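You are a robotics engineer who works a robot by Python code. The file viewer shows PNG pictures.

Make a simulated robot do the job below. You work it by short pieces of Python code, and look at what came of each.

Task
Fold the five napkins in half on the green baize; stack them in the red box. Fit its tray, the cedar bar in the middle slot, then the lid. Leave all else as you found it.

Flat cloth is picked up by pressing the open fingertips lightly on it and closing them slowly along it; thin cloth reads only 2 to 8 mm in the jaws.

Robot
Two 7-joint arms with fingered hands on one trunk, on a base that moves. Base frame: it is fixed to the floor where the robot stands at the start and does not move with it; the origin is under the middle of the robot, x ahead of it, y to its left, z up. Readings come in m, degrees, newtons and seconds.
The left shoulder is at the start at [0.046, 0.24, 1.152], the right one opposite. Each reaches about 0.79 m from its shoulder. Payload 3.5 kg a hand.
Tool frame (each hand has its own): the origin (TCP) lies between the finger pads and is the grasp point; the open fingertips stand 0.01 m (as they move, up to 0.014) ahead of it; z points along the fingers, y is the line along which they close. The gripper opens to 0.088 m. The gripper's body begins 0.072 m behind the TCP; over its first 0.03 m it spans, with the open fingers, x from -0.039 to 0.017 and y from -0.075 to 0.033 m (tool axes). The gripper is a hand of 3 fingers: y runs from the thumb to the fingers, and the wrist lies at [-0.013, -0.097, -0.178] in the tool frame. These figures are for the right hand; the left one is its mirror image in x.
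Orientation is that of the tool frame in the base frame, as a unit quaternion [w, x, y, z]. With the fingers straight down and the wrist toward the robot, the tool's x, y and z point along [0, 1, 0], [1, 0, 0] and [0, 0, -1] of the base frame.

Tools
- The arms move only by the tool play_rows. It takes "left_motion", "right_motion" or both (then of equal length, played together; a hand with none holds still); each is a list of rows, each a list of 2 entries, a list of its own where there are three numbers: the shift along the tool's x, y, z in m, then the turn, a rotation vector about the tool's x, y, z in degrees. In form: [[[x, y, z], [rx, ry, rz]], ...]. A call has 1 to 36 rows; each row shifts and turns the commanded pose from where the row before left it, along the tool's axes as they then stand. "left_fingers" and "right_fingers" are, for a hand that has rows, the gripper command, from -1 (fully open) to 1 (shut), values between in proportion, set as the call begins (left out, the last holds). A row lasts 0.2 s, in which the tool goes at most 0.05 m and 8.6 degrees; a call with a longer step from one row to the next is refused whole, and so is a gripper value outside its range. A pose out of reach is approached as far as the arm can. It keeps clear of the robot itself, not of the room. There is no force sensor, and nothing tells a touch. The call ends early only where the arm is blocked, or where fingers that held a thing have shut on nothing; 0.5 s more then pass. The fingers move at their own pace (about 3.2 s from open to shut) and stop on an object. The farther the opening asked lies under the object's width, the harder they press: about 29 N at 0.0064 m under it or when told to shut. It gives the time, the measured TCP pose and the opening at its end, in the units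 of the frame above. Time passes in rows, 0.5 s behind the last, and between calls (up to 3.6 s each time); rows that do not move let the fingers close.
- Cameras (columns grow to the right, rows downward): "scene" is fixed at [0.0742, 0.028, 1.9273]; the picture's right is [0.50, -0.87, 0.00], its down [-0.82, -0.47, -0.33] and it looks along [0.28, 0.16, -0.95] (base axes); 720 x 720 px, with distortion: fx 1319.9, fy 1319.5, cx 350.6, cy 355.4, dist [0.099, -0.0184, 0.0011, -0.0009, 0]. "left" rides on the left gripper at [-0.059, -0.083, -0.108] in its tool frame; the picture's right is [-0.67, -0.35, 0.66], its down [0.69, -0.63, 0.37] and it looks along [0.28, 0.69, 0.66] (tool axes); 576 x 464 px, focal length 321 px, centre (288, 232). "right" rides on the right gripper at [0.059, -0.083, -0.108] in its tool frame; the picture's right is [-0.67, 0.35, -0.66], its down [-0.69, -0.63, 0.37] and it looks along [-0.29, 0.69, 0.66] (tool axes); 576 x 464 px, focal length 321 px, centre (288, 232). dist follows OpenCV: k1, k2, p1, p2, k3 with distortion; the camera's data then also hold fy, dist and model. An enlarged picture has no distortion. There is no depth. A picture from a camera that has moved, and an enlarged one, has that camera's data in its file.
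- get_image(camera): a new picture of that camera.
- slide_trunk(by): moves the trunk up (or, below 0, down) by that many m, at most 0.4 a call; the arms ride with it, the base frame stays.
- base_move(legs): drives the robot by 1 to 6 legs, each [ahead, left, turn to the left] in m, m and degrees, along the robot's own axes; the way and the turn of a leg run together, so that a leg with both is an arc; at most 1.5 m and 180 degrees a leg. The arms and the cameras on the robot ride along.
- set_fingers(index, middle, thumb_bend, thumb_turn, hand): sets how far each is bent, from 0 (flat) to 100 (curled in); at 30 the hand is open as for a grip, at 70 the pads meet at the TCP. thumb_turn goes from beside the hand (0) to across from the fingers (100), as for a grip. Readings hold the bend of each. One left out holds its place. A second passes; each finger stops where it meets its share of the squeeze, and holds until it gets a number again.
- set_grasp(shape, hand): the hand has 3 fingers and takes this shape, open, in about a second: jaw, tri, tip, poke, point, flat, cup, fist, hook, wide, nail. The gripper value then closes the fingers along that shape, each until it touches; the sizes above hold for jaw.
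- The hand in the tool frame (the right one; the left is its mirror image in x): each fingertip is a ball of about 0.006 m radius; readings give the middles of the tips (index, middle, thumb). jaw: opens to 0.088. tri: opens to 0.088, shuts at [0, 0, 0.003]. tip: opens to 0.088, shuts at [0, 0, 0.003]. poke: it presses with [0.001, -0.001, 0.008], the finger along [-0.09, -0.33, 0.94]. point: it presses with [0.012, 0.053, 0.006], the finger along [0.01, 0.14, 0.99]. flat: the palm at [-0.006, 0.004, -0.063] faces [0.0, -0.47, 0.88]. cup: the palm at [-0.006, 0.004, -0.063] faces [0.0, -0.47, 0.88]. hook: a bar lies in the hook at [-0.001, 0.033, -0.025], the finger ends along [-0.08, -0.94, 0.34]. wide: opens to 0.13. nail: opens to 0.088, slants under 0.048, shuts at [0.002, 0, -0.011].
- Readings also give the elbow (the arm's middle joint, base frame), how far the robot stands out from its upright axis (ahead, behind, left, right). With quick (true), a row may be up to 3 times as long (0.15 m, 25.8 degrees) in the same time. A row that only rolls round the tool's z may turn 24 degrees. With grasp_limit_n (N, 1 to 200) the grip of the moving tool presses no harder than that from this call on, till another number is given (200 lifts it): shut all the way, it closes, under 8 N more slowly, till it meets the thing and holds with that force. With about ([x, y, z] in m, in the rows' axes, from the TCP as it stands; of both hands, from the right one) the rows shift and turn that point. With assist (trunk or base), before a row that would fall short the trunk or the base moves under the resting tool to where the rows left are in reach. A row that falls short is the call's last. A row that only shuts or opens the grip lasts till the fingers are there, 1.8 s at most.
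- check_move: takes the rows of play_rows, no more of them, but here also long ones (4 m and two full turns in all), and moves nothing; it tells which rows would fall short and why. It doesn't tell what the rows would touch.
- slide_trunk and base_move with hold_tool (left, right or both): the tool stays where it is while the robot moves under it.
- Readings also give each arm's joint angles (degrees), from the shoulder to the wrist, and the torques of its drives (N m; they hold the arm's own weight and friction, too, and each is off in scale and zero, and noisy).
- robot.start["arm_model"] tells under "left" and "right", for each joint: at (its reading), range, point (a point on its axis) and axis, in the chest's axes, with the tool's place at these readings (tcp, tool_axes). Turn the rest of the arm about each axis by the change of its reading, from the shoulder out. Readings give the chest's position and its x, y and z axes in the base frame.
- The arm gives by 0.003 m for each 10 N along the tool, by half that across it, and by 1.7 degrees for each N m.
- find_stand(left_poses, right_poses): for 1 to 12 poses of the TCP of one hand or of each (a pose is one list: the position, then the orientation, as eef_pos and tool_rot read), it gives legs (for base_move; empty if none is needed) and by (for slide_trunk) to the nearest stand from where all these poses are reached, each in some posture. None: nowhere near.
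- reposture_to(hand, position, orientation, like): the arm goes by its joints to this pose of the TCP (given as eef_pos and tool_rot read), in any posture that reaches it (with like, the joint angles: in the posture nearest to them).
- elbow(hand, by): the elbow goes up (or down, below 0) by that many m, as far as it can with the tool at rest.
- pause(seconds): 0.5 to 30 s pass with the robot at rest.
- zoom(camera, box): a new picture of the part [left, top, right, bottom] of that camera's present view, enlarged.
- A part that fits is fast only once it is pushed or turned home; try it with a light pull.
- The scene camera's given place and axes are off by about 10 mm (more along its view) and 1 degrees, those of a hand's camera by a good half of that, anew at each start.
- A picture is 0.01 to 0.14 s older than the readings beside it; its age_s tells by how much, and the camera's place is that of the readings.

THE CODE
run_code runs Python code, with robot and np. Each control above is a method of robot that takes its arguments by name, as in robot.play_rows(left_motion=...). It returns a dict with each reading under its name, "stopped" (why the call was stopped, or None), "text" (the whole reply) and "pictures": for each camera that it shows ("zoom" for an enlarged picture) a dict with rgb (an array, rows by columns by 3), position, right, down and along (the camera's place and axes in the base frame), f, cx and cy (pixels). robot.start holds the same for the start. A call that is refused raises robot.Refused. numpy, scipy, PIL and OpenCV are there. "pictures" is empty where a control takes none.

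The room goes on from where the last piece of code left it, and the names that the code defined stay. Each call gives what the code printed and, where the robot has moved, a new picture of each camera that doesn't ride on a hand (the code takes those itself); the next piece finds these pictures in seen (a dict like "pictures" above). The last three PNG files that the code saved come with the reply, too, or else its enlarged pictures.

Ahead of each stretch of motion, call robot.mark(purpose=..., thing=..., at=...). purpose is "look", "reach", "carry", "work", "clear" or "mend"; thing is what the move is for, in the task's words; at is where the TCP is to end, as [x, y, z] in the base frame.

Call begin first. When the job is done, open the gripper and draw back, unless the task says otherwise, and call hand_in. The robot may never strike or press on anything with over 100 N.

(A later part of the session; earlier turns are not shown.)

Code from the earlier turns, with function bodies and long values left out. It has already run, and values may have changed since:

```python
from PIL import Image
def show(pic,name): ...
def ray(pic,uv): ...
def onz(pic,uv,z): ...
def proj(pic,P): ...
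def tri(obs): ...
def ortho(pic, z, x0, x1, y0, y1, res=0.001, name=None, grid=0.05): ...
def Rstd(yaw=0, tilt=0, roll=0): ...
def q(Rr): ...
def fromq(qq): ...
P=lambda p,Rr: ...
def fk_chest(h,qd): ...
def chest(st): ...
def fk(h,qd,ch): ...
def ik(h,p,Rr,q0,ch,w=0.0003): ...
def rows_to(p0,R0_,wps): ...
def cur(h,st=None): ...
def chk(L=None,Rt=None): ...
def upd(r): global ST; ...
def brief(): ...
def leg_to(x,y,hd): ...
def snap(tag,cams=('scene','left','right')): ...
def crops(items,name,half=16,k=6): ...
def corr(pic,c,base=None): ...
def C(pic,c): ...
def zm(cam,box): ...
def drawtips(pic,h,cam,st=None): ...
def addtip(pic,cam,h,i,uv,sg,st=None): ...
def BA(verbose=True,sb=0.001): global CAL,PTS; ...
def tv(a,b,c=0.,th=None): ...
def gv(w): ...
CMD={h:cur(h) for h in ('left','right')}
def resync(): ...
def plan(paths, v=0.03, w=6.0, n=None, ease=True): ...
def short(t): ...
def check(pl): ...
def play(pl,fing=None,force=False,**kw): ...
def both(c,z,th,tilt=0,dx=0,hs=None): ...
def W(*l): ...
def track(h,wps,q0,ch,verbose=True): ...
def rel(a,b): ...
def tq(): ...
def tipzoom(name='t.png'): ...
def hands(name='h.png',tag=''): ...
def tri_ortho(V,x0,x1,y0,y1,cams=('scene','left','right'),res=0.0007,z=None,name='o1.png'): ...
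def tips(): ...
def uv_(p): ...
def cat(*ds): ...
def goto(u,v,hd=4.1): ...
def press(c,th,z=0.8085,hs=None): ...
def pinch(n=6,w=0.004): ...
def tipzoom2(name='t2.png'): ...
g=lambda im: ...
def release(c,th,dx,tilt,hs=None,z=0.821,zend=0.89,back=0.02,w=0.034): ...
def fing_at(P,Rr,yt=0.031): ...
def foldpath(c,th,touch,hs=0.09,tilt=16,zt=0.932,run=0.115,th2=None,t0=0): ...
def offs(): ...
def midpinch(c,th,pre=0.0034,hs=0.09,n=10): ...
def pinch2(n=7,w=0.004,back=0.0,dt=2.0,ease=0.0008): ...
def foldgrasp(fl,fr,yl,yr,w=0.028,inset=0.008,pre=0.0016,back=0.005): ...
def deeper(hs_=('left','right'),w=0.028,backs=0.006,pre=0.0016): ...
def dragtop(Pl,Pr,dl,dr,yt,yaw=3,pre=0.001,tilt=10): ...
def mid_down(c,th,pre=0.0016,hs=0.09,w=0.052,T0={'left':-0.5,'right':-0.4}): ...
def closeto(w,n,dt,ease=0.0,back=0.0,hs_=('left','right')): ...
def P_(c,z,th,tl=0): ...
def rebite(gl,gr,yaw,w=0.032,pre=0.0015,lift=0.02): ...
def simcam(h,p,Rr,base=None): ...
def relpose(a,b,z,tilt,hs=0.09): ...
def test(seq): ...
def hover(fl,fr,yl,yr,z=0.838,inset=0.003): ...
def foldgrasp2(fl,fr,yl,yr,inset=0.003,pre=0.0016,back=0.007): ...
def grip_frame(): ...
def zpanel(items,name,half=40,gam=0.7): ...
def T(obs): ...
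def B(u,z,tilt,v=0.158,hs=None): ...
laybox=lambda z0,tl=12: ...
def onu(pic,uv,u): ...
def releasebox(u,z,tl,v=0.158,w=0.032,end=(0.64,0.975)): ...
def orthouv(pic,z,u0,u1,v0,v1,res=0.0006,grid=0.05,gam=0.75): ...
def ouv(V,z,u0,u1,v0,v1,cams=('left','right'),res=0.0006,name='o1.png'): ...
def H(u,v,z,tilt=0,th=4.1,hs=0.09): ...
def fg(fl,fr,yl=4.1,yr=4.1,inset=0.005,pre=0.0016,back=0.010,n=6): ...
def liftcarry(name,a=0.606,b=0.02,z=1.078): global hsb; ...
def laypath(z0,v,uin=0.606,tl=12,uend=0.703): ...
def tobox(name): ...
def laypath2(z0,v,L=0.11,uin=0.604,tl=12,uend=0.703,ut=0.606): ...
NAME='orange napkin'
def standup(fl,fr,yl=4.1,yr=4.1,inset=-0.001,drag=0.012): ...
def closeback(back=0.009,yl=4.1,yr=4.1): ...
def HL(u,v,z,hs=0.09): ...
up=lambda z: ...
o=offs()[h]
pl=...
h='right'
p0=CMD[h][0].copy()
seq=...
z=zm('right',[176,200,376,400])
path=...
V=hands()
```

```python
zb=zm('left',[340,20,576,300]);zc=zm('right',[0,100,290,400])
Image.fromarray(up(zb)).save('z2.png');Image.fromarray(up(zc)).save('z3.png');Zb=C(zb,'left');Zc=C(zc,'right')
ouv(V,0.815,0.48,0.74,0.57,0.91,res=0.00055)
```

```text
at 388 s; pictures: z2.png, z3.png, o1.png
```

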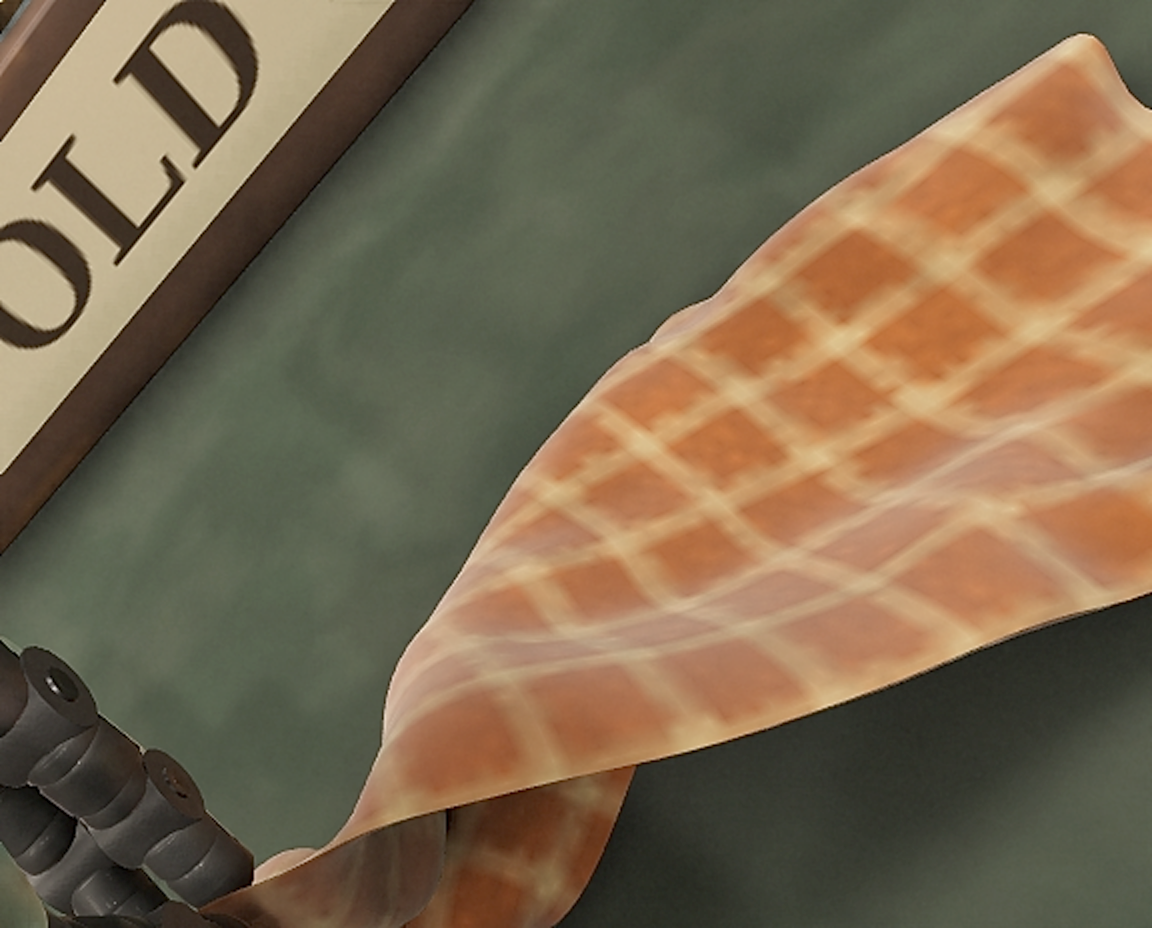

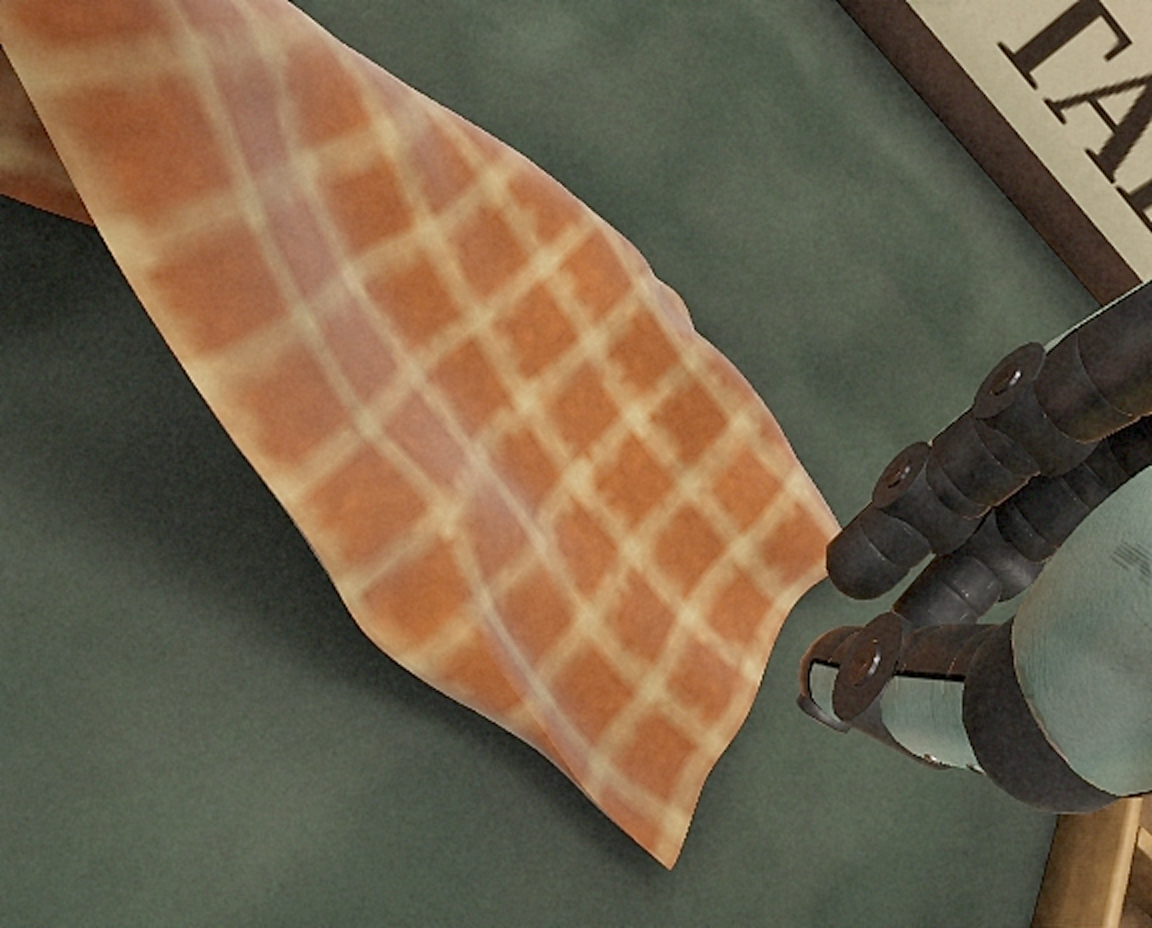

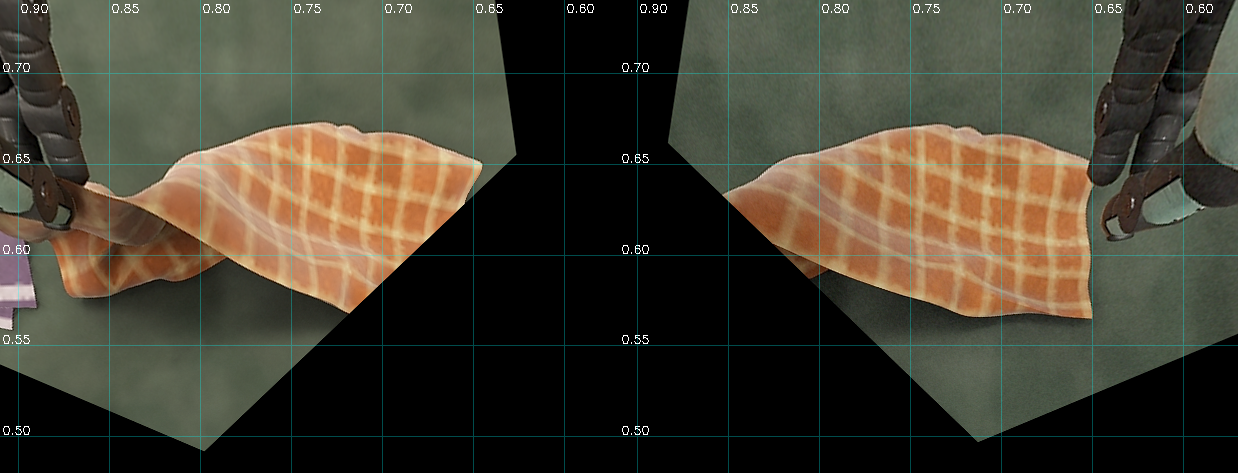

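```python
for n,a,b in [('A4',(820,690),(205,375)),('A5',(965,635),(290,490)),('A6',(1100,595),(350,595)),('B5',(865,580),(365,425)),('B6',(990,510),(445,515)),('B7',(1100,475),(480,605)),('C7',(1040,425),(540,545)),('C8',(1140,370),(590,615)),('D8',(1040,325),(630,550)),('D7',(920,400),(580,475))]:
    print(n,end=' ');T([(Zb,np.array(a)/2),(Zc,np.array(b)/2)])
for n,b in [('A7',(415,660)),('sil8',(505,725)),('B8',(540,690)),('B9',(598,770)),('end',(672,868))]:
    print(n,[uv_(onz(Zc,np.array(b)/2,z)).round(3) for z in (0.805,0.815,0.825,0.835)])
```

```text
A4 u,v,z [0.5699 0.76   0.8498] [0.0007, 0.0007]
A5 u,v,z [0.5678 0.7424 0.841 ] [0.0003, 0.0003]
A6 u,v,z [0.566  0.7259 0.8279] [0.0005, 0.0005]
B5 u,v,z [0.586  0.7425 0.8346] [0.0006, 0.0006]
B6 u,v,z [0.5857 0.7235 0.8276] [0.0003, 0.0003]
B7 u,v,z [0.5836 0.7079 0.8155] [0.0015, 0.0015]
C7 u,v,z [0.5966 0.7064 0.8182] [0.0003, 0.0003]
C8 u,v,z [0.5985 0.6879 0.8061] [0.0003, 0.0003]
D8 u,v,z [0.6125 0.6904 0.8121] [0.0006, 0.0006]
D7 u,v,z [0.6198 0.7077 0.8086] [0.0001, 0.0001]
A7 [array([0.571, 0.709]), array([0.568, 0.71 ]), array([0.565, 0.711]), array([0.561, 0.713])]
sil8 [array([0.572, 0.689]), array([0.568, 0.691]), array([0.565, 0.693]), array([0.561, 0.696])]
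B8 [array([0.581, 0.687]), array([0.577, 0.689]), array([0.573, 0.692]), array([0.569, 0.694])]
B9 [array([0.575, 0.669]), array([0.572, 0.672]), array([0.568, 0.675]), array([0.564, 0.679])]
end [array([0.569, 0.645]), array([0.566, 0.65 ]), array([0.562, 0.654]), array([0.559, 0.659])]
at 388 s; pictures: none, as the robot has not moved
```

```python
robot.mark(purpose='mend',thing=NAME,at=[float(x) for x in tv(0.596,0.689,0.812)])
o=offs()['right']
path={'left':[(tv(0.592,0.839,0.876),Rstd(4.1,0)),(tv(0.597,0.838,0.866),Rstd(4.1,0)),(tv(0.60,0.838,0.862),Rstd(4.1,0))],
      'right':[(tv(0.562,0.684,0.862)-o,Rstd(4.1,3)),(tv(0.559,0.688,0.835)-o,Rstd(4.1,5)),(tv(0.559,0.688,0.8122)-o,Rstd(4.1,5))]}
play(plan(path,v=0.014,w=4),fing={'right':gv(0.034)});tips()
z=zm('right',[176,200,376,400]);a=g(z['rgb'])
play(plan({'right':[(tv(0.597,0.688,0.8122)-o,Rstd(4.1,5))]},v=0.009));tips()
V=hands();z=zm('right',[176,200,376,400]);Image.fromarray(np.hstack([a,g(z['rgb'])])).save('z1.png')
```

```text
left at [0.5375 0.878  0.862 ] err mm [-1.  -0.8  0. ] deg [ 0.2 -0.3  0.1] open 0.0 rows 8
right at [0.509  0.7258 0.8135] err mm [ 0.4 -0.9  1.1] deg [-0.1 -0.1 -0.3] open 0.0308 rows 8
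L [[-0.0048, 0.0053, 0.0033], [0.0087, 0.0052, 0.0039], [-0.0005, -0.0066, 0.0021]] [70.0, 69.0, 69.0, 100.0] 
R [[0.005, 0.0228, 0.003], [-0.0084, 0.0232, 0.0035], [-0.001, -0.0228, 0.0024]] [55.0, 55.0, 57.0, 100.0]
right at [0.5459 0.7291 0.8132] err mm [-0.6 -0.3  0.8] deg [-0.1 -0.1 -0.2] open 0.0327 rows 5
L [[-0.0048, 0.0053, 0.0033], [0.0087, 0.0052, 0.0039], [-0.0005, -0.0066, 0.0021]] [70.0, 69.0, 69.0, 100.0] 
R [[0.005, 0.0228, 0.003], [-0.0084, 0.0232, 0.0035], [-0.0011, -0.0237, 0.0028]] [54.0, 55.0, 57.0, 100.0]
at 391 s; pictures: scene, h.png, z1.png
```

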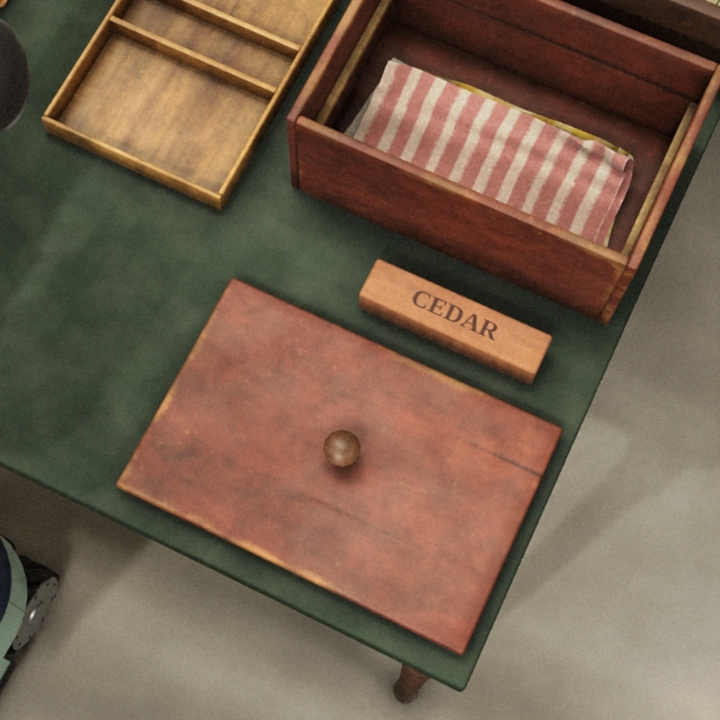

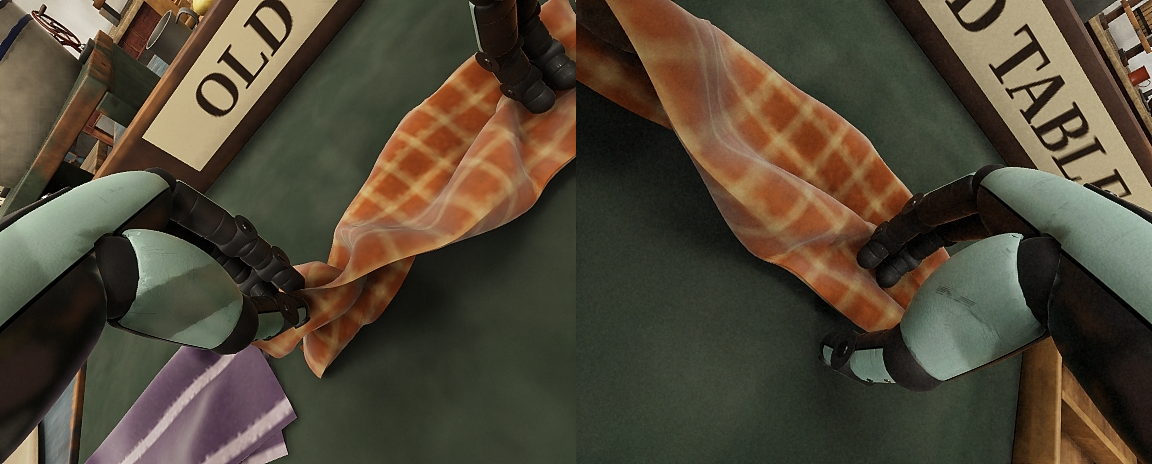

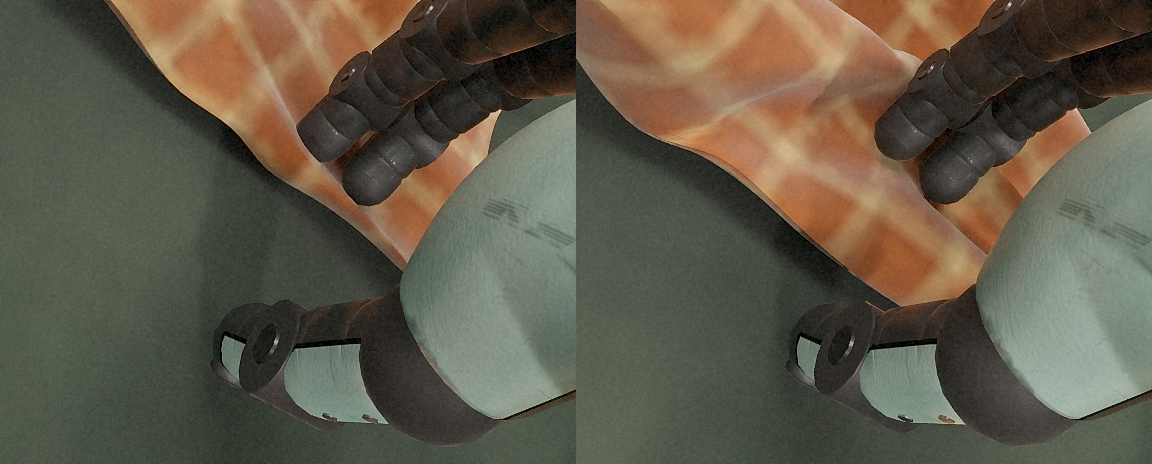

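```python
robot.mark(purpose='mend',thing=NAME,at=[float(x) for x in tv(0.603,0.688,0.811)])
h='right';p0=CMD[h][0].copy()
seq=[(p0+tv(0.006*s,0,0)+[0,0,dz],Rstd(4.1,t)) for s,dz,t in [(0,-0.0014,0),(0.2,-0.002,-2),(0.5,-0.002,-2),(0.8,-0.002,-2),(1,-0.0016,-1),(1,-0.0013,0),(1,-0.0012,0),(1,-0.0012,0)]]
try: play({h:seq},fing=gv(0.002))
except RuntimeError as e: print(e)
tips();V=hands();z=zm('right',[196,220,356,380]);Image.fromarray(up(z)).save('z1.png')
```

```text
right at [0.5526 0.7295 0.8115] err mm [ 0.1 -0.4  0.3] deg [ 0.  -0.3  0. ] open 0.0011 rows 8
L [[-0.0048, 0.0053, 0.0033], [0.0087, 0.0052, 0.0039], [-0.0005, -0.0066, 0.0021]] [70.0, 69.0, 69.0, 100.0] 
R [[0.0048, 0.0037, 0.0035], [-0.0095, 0.0035, 0.002], [-0.0001, -0.0056, 0.002]] [70.0, 71.0, 68.0, 100.0]
at 393 s; pictures: scene, h.png, z1.png
```

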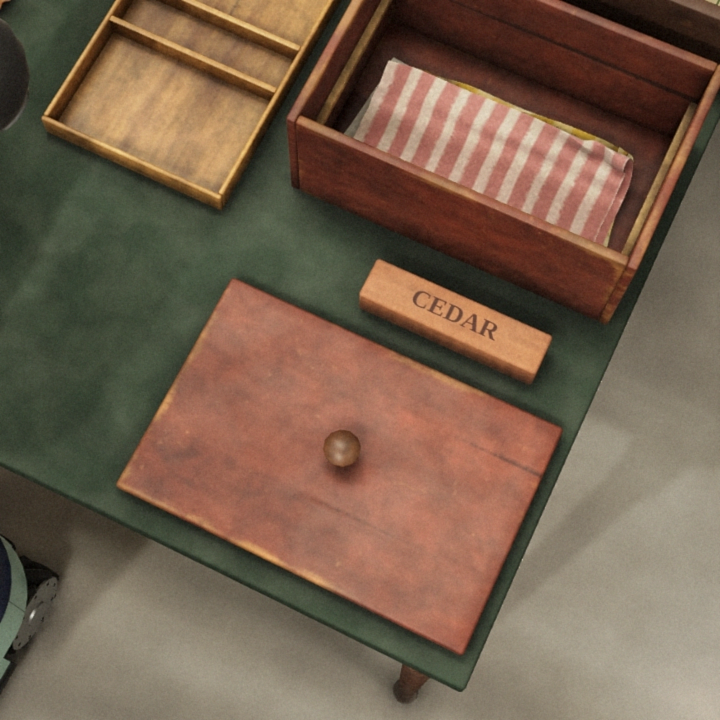

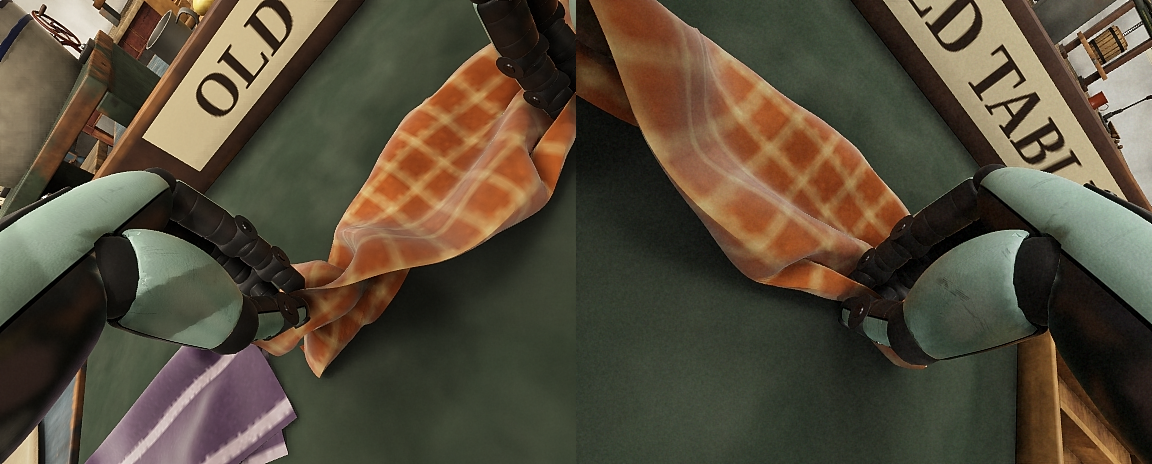

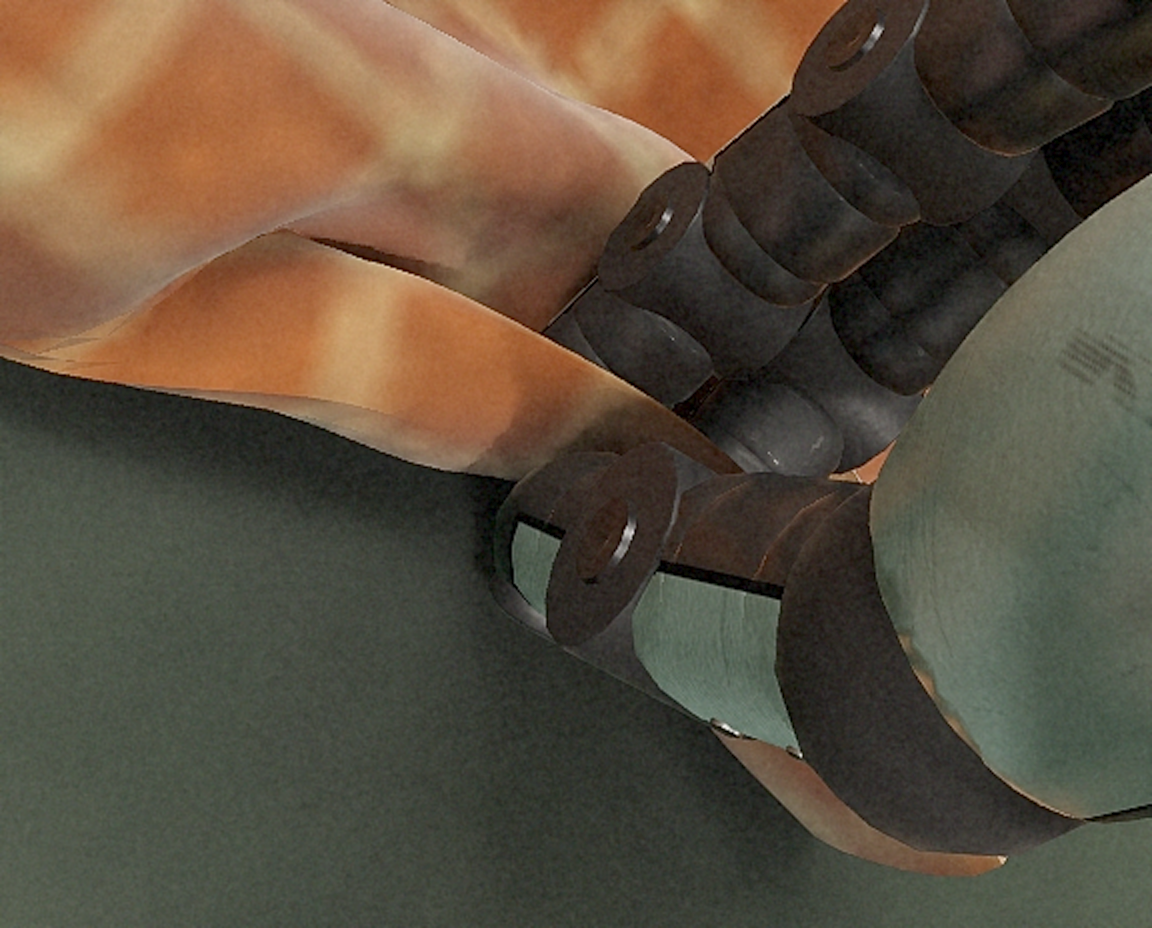

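```python
robot.mark(purpose='mend',thing=NAME,at=[float(x) for x in tv(0.595,0.67,0.915)])
path={'left':[(tv(0.60,0.838,0.864),Rstd(4.1,0)),(tv(0.598,0.839,0.88),Rstd(4.1,0)),(tv(0.595,0.84,0.915),Rstd(4.1,0))],
      'right':[(tv(0.603,0.687,0.828),Rstd(4.1,0)),(tv(0.60,0.678,0.868),Rstd(4.1,0)),(tv(0.595,0.672,0.915),Rstd(4.1,0))]}
play(plan(path,v=0.014,w=4));tips()
V=hands();tipzoom2()
```

```text
left at [0.533  0.8801 0.9144] err mm [-0.4 -0.3 -0.6] deg [ 0.2 -0.3  0.1] open 0.0 rows 9
right at [0.5446 0.712  0.915 ] err mm [-0.8 -0.8  0. ] deg [-0.2  0.2 -0.1] open 0.0 rows 9
L [[-0.0048, 0.0053, 0.0033], [0.0087, 0.0052, 0.0039], [-0.0005, -0.0066, 0.0021]] [70.0, 69.0, 69.0, 100.0] 
R [[0.0046, 0.0049, 0.0036], [-0.009, 0.0046, 0.0031], [0.0004, -0.0075, 0.0032]] [70.0, 71.0, 69.0, 100.0]
at 396 s; pictures: scene, h.png, t2.png
```

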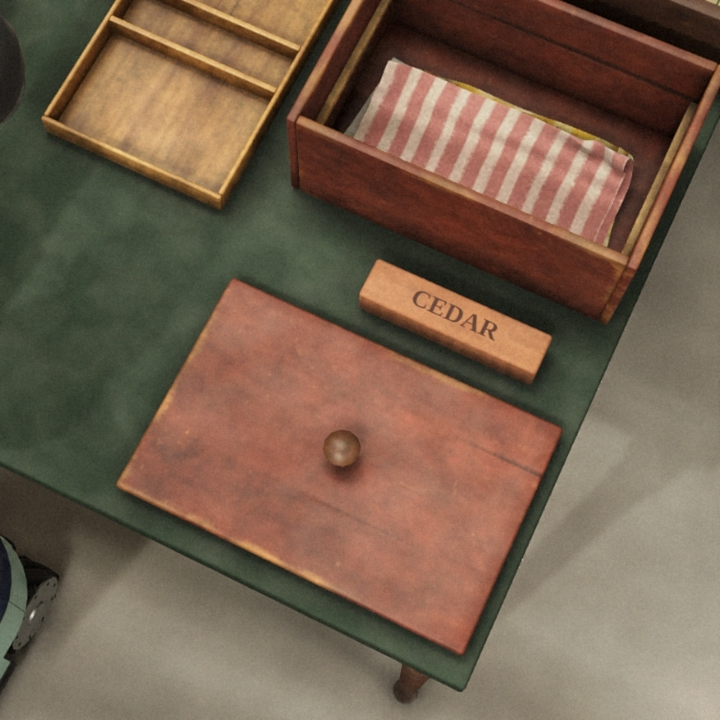

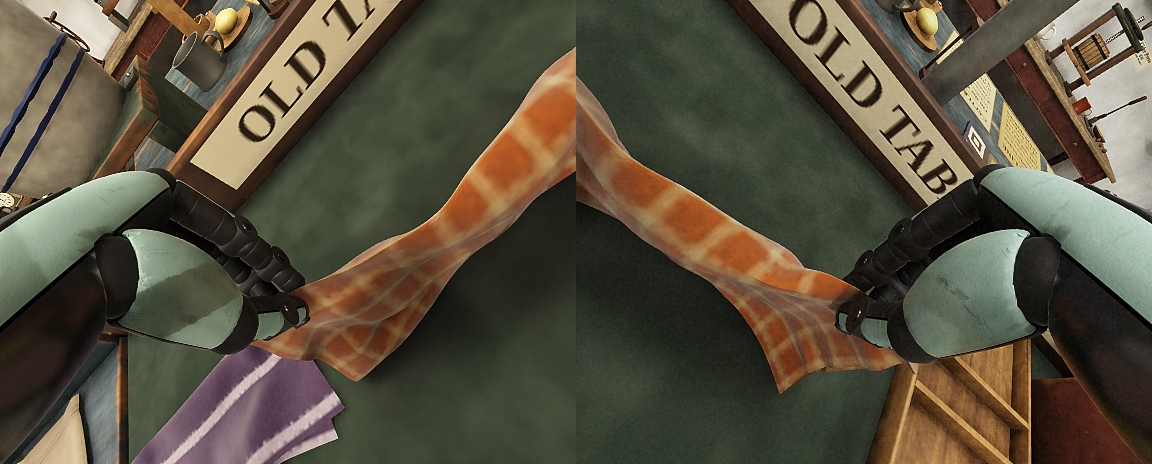

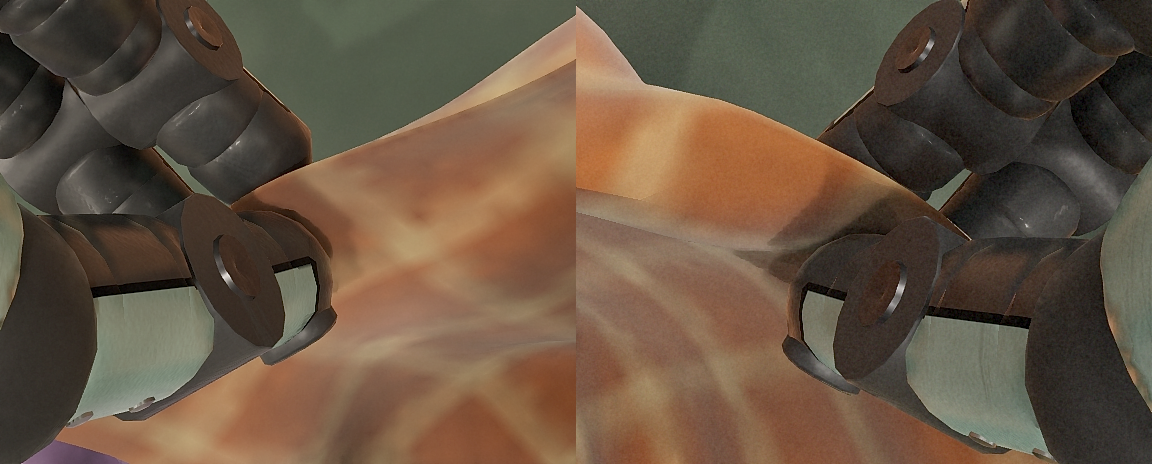

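```python
robot.mark(purpose='mend',thing=NAME,at=[float(x) for x in tv(0.585,0.668,1.0)])
play(plan(W(H(0.59,0.755,0.96,hs=0.086),H(0.585,0.753,1.0,hs=0.0875)),v=0.018,w=4));tips()
V=hands()
zb=zm('left',[240,60,576,420]);zc=zm('right',[0,60,336,420]);Image.fromarray(g(np.hstack([zb['rgb'],zc['rgb']]))).save('z1.png')
```

```text
left at [0.5226 0.8793 0.9992] err mm [-0.8 -0.9 -0.8] deg [ 0.1 -0.2  0.1] open 0.0 rows 6
right at [0.5352 0.7048 1.    ] err mm [-0.7 -0.8  0. ] deg [-0.1  0.2  0. ] open 0.0 rows 6
L [[-0.0048, 0.0053, 0.0033], [0.0087, 0.0052, 0.0039], [-0.0005, -0.0066, 0.0021]] [70.0, 69.0, 69.0, 100.0] 
R [[0.0046, 0.0049, 0.0036], [-0.009, 0.0046, 0.0031], [0.0004, -0.0075, 0.0032]] [70.0, 71.0, 69.0, 100.0]
at 398 s; pictures: scene, h.png, z1.png
```

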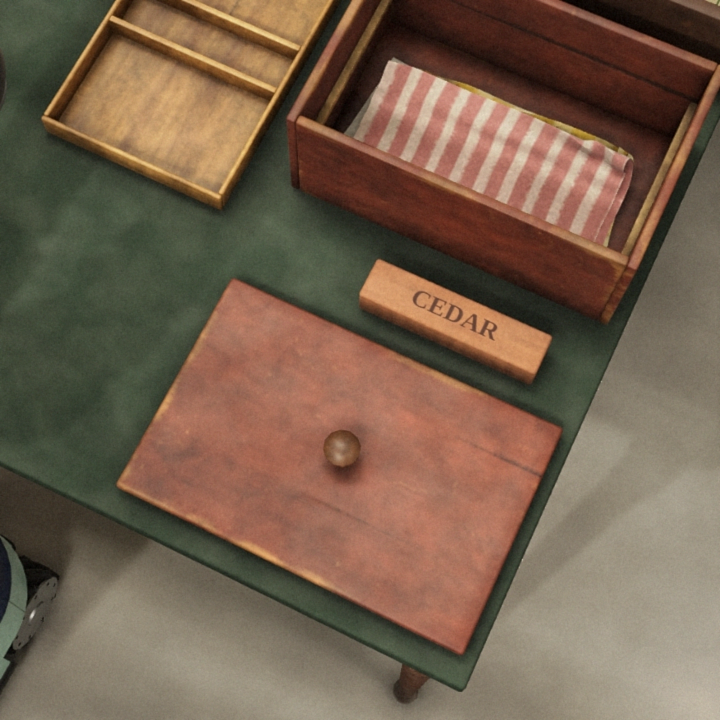

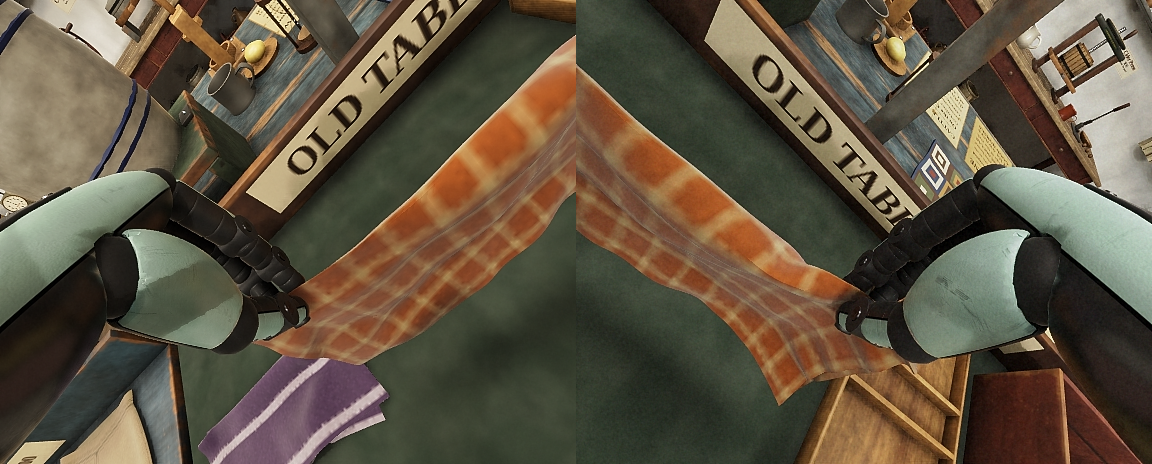

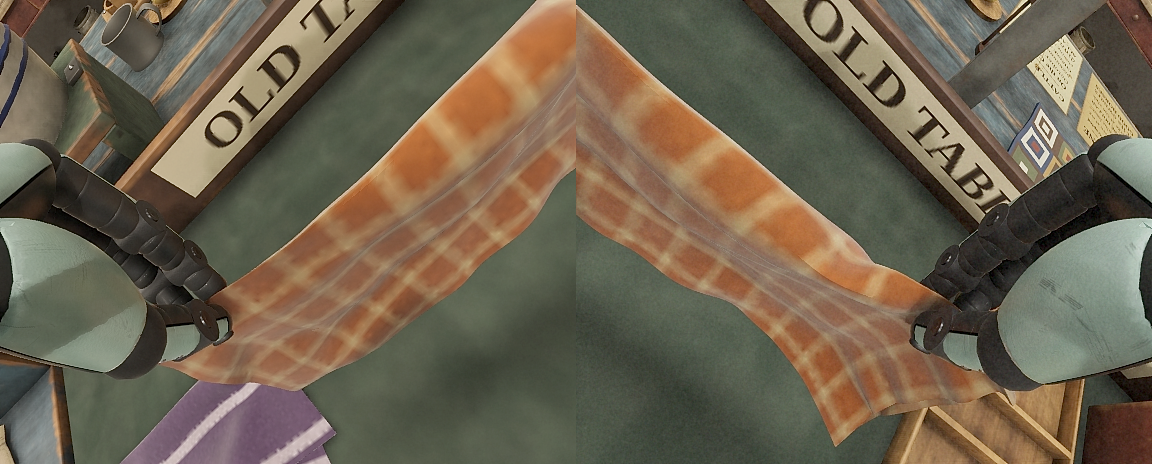

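```python
robot.mark(purpose='mend',thing=NAME,at=[float(x) for x in tv(0.615,0.84,0.862)])
hq=0.0875
play(plan(W(H(0.535,0.752,0.968,2,hs=hq),H(0.545,0.752,0.935,4,hs=hq),H(0.585,0.752,0.895,9,hs=hq),H(0.618,0.752,0.862,13,hs=hq)),v=0.018,w=4));tips()
V=hands();ouv(V,0.806,0.49,0.66,0.59,0.91,res=0.00055)
```

```text
left at [0.5557 0.8812 0.8615] err mm [-0.7 -0.3 -0.5] deg [ 0.1 -0.1  0.1] open 0.0 rows 13
right at [0.5687 0.7059 0.8621] err mm [-0.2 -1.1  0.1] deg [-0.1  0.2  0.2] open 0.0 rows 13
L [[-0.0048, 0.0053, 0.0033], [0.0087, 0.0052, 0.0039], [-0.0005, -0.0066, 0.0021]] [70.0, 69.0, 69.0, 100.0] 
R [[0.0046, 0.0049, 0.0036], [-0.009, 0.0046, 0.0031], [0.0004, -0.0075, 0.0032]] [70.0, 71.0, 69.0, 100.0]
at 401 s; pictures: scene, h.png, o1.png
```

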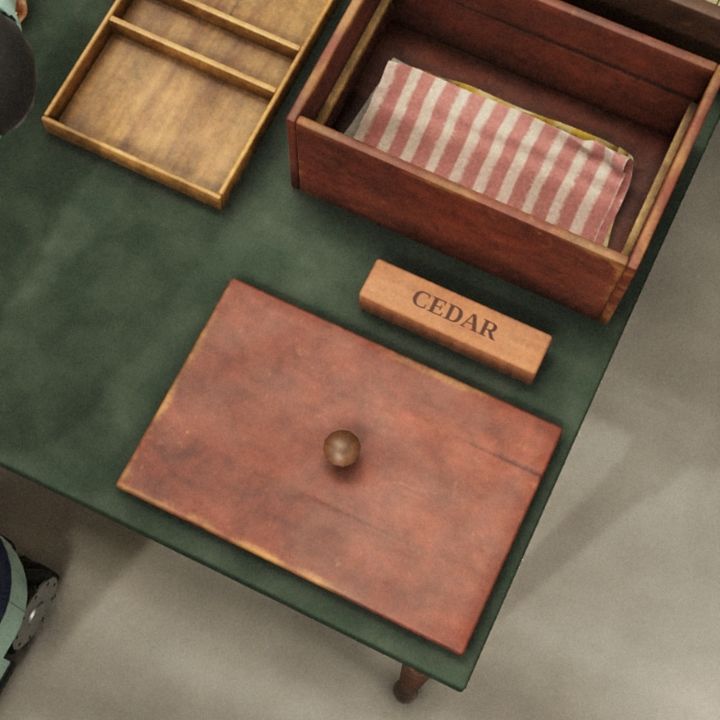

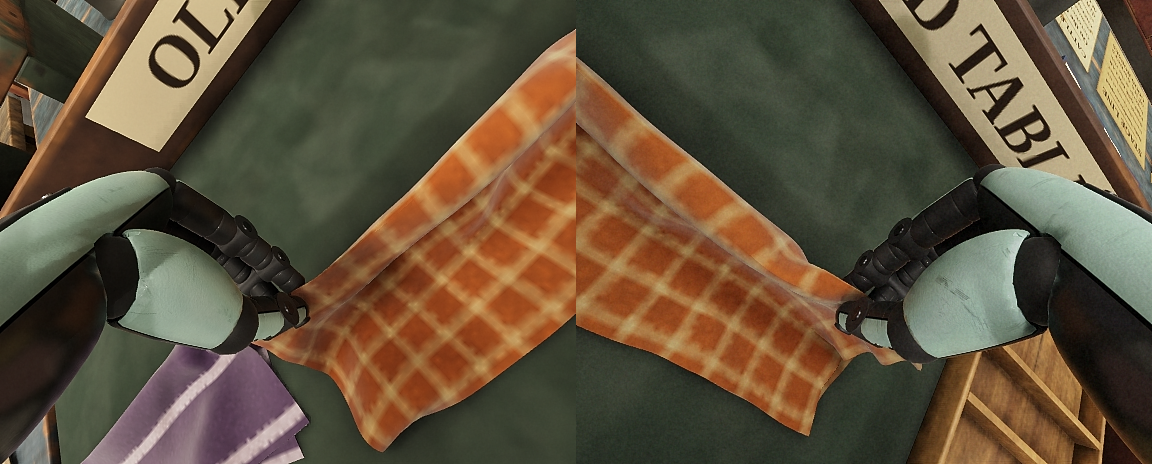

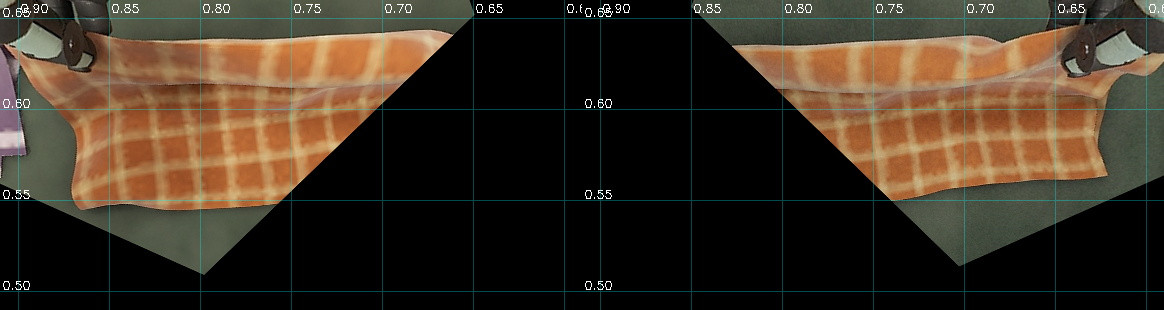

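```python
Zy=zpanel([('left',(350,400)),('right',(260,390)),('left',(480,380)),('right',(90,350))],'z1.png',half=70,gam=0.55)
```

```text
at 401 s; pictures: z1.png
```

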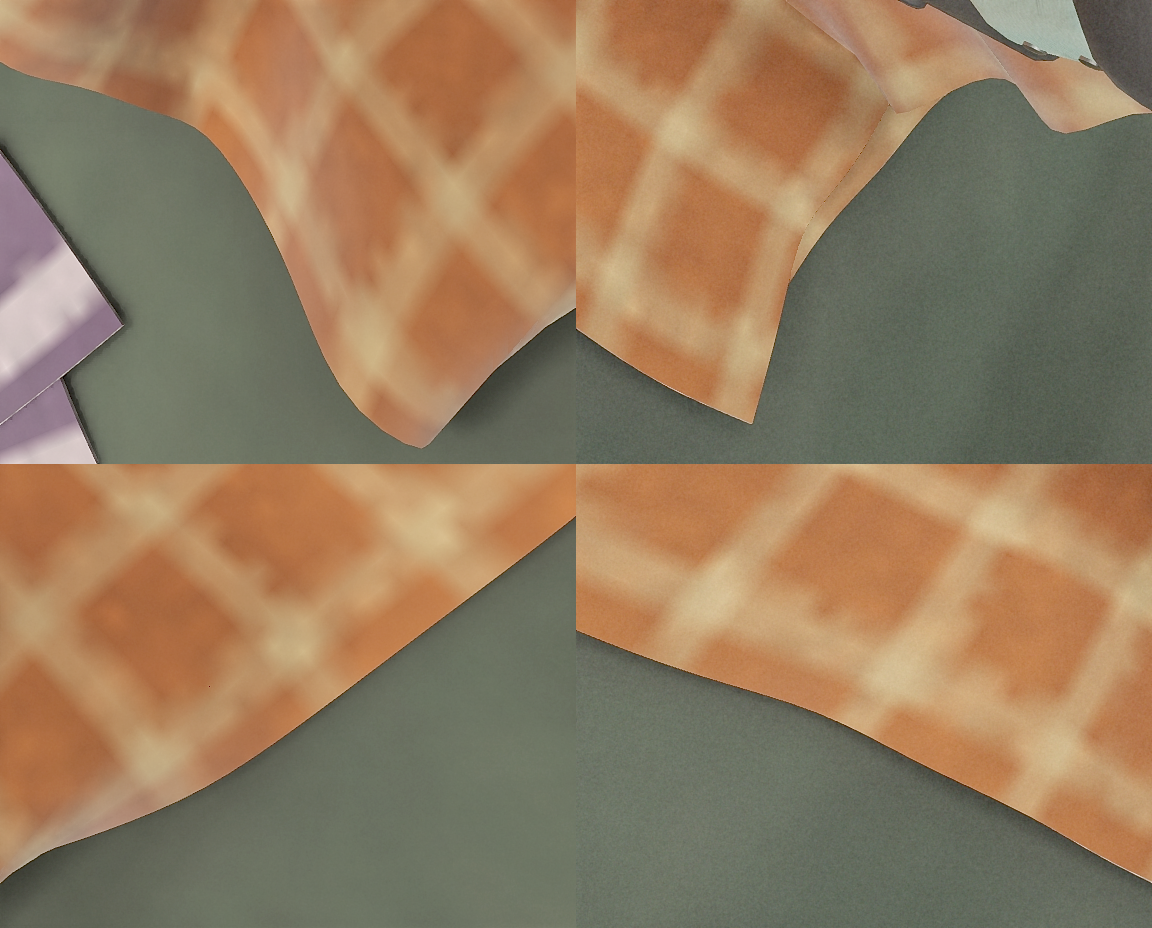

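```python
robot.mark(purpose='mend',thing=NAME,at=[float(x) for x in tv(0.70,0.84,0.822)])
play(plan(W(H(0.66,0.752,0.84,14,hs=hq),H(0.70,0.752,0.822,13,hs=hq)),v=0.016,w=4));tips()
V=hands();ouv(V,0.806,0.53,0.74,0.59,0.91,res=0.00055)
```

```text
left at [0.6383 0.8872 0.8214] err mm [ 0.1 -0.2 -0.6] deg [-0.1 -0.1 -0. ] open 0.0 rows 7
right at [0.6511 0.7123 0.8216] err mm [ 0.4 -0.5 -0.4] deg [-0.   0.   0.1] open 0.0 rows 7
L [[-0.0048, 0.0053, 0.0033], [0.0087, 0.0052, 0.0039], [-0.0005, -0.0066, 0.0021]] [70.0, 69.0, 69.0, 100.0] 
R [[0.0046, 0.0049, 0.0036], [-0.009, 0.0046, 0.0031], [0.0004, -0.0075, 0.0032]] [70.0, 71.0, 69.0, 100.0]
at 403 s; pictures: scene, h.png, o1.png
```

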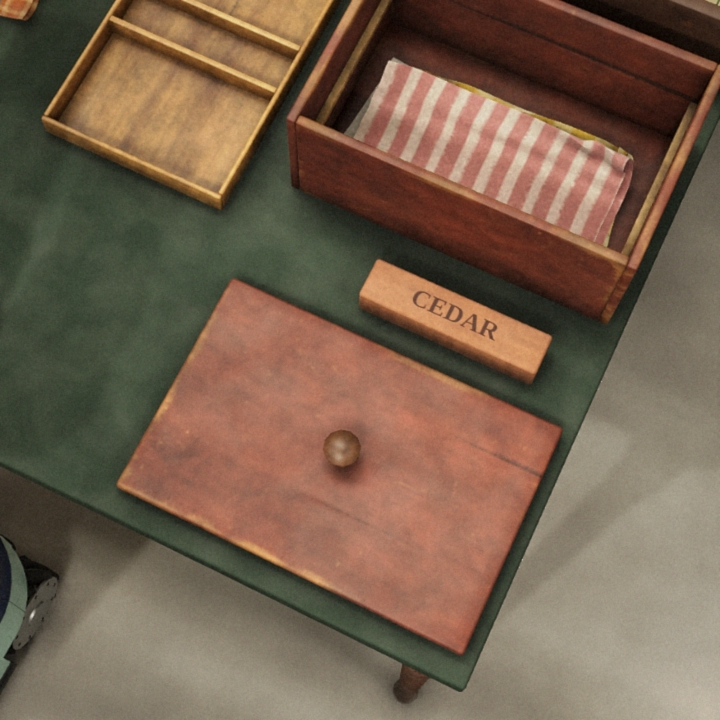

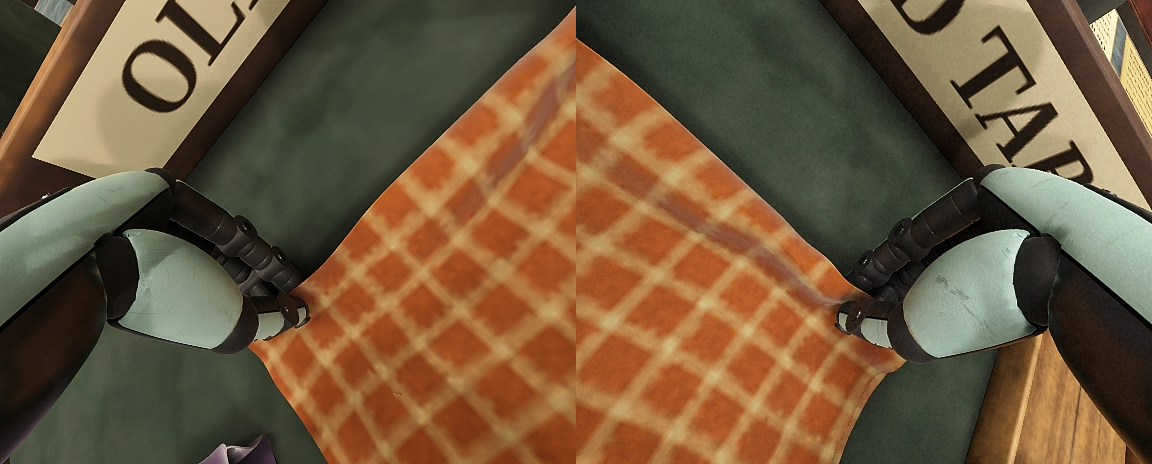

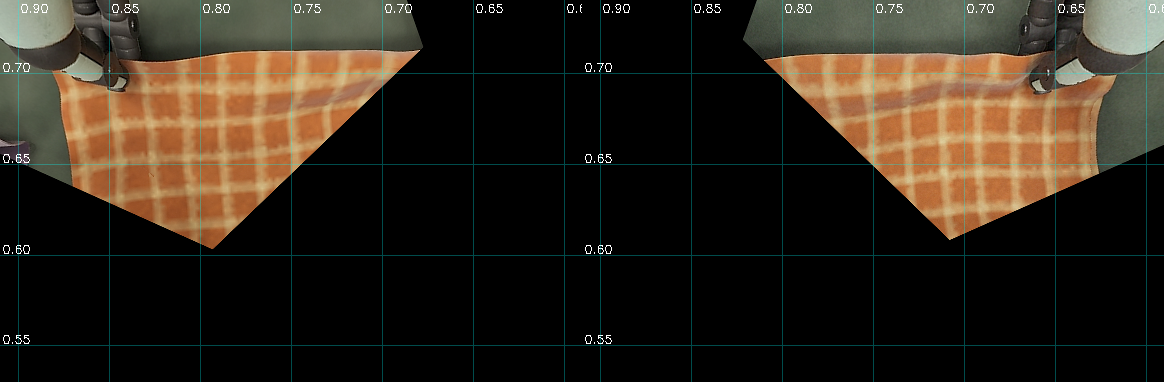

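```python
z=zm('scene',[0,0,80,80]);show(z,'z1.png');zs1=C(z,'scene')
robot.mark(purpose='carry',thing=NAME,at=[float(x) for x in tv(0.66,0.84,0.875)])
play(plan(W(H(0.688,0.752,0.84,13,hs=hq),H(0.66,0.752,0.875,11,hs=hq)),v=0.016,w=4));tips()
V=hands();ouv(V,0.806,0.53,0.72,0.59,0.91,res=0.00055)
```

```text
left at [0.598  0.8845 0.8739] err mm [-0.3 -0.  -1.1] deg [ 0.1  0.1 -0. ] open 0.0 rows 5
right at [0.6114 0.7093 0.8749] err mm [ 0.6 -0.7 -0.1] deg [-0.   0.1 -0. ] open 0.0 rows 5
L [[-0.0048, 0.0053, 0.0033], [0.0087, 0.0052, 0.0039], [-0.0005, -0.0066, 0.0021]] [70.0, 69.0, 69.0, 100.0] 
R [[0.0046, 0.0049, 0.0036], [-0.009, 0.0046, 0.0031], [0.0004, -0.0075, 0.0032]] [70.0, 71.0, 69.0, 100.0]
at 405 s; pictures: scene, z1.png, h.png, o1.png
```

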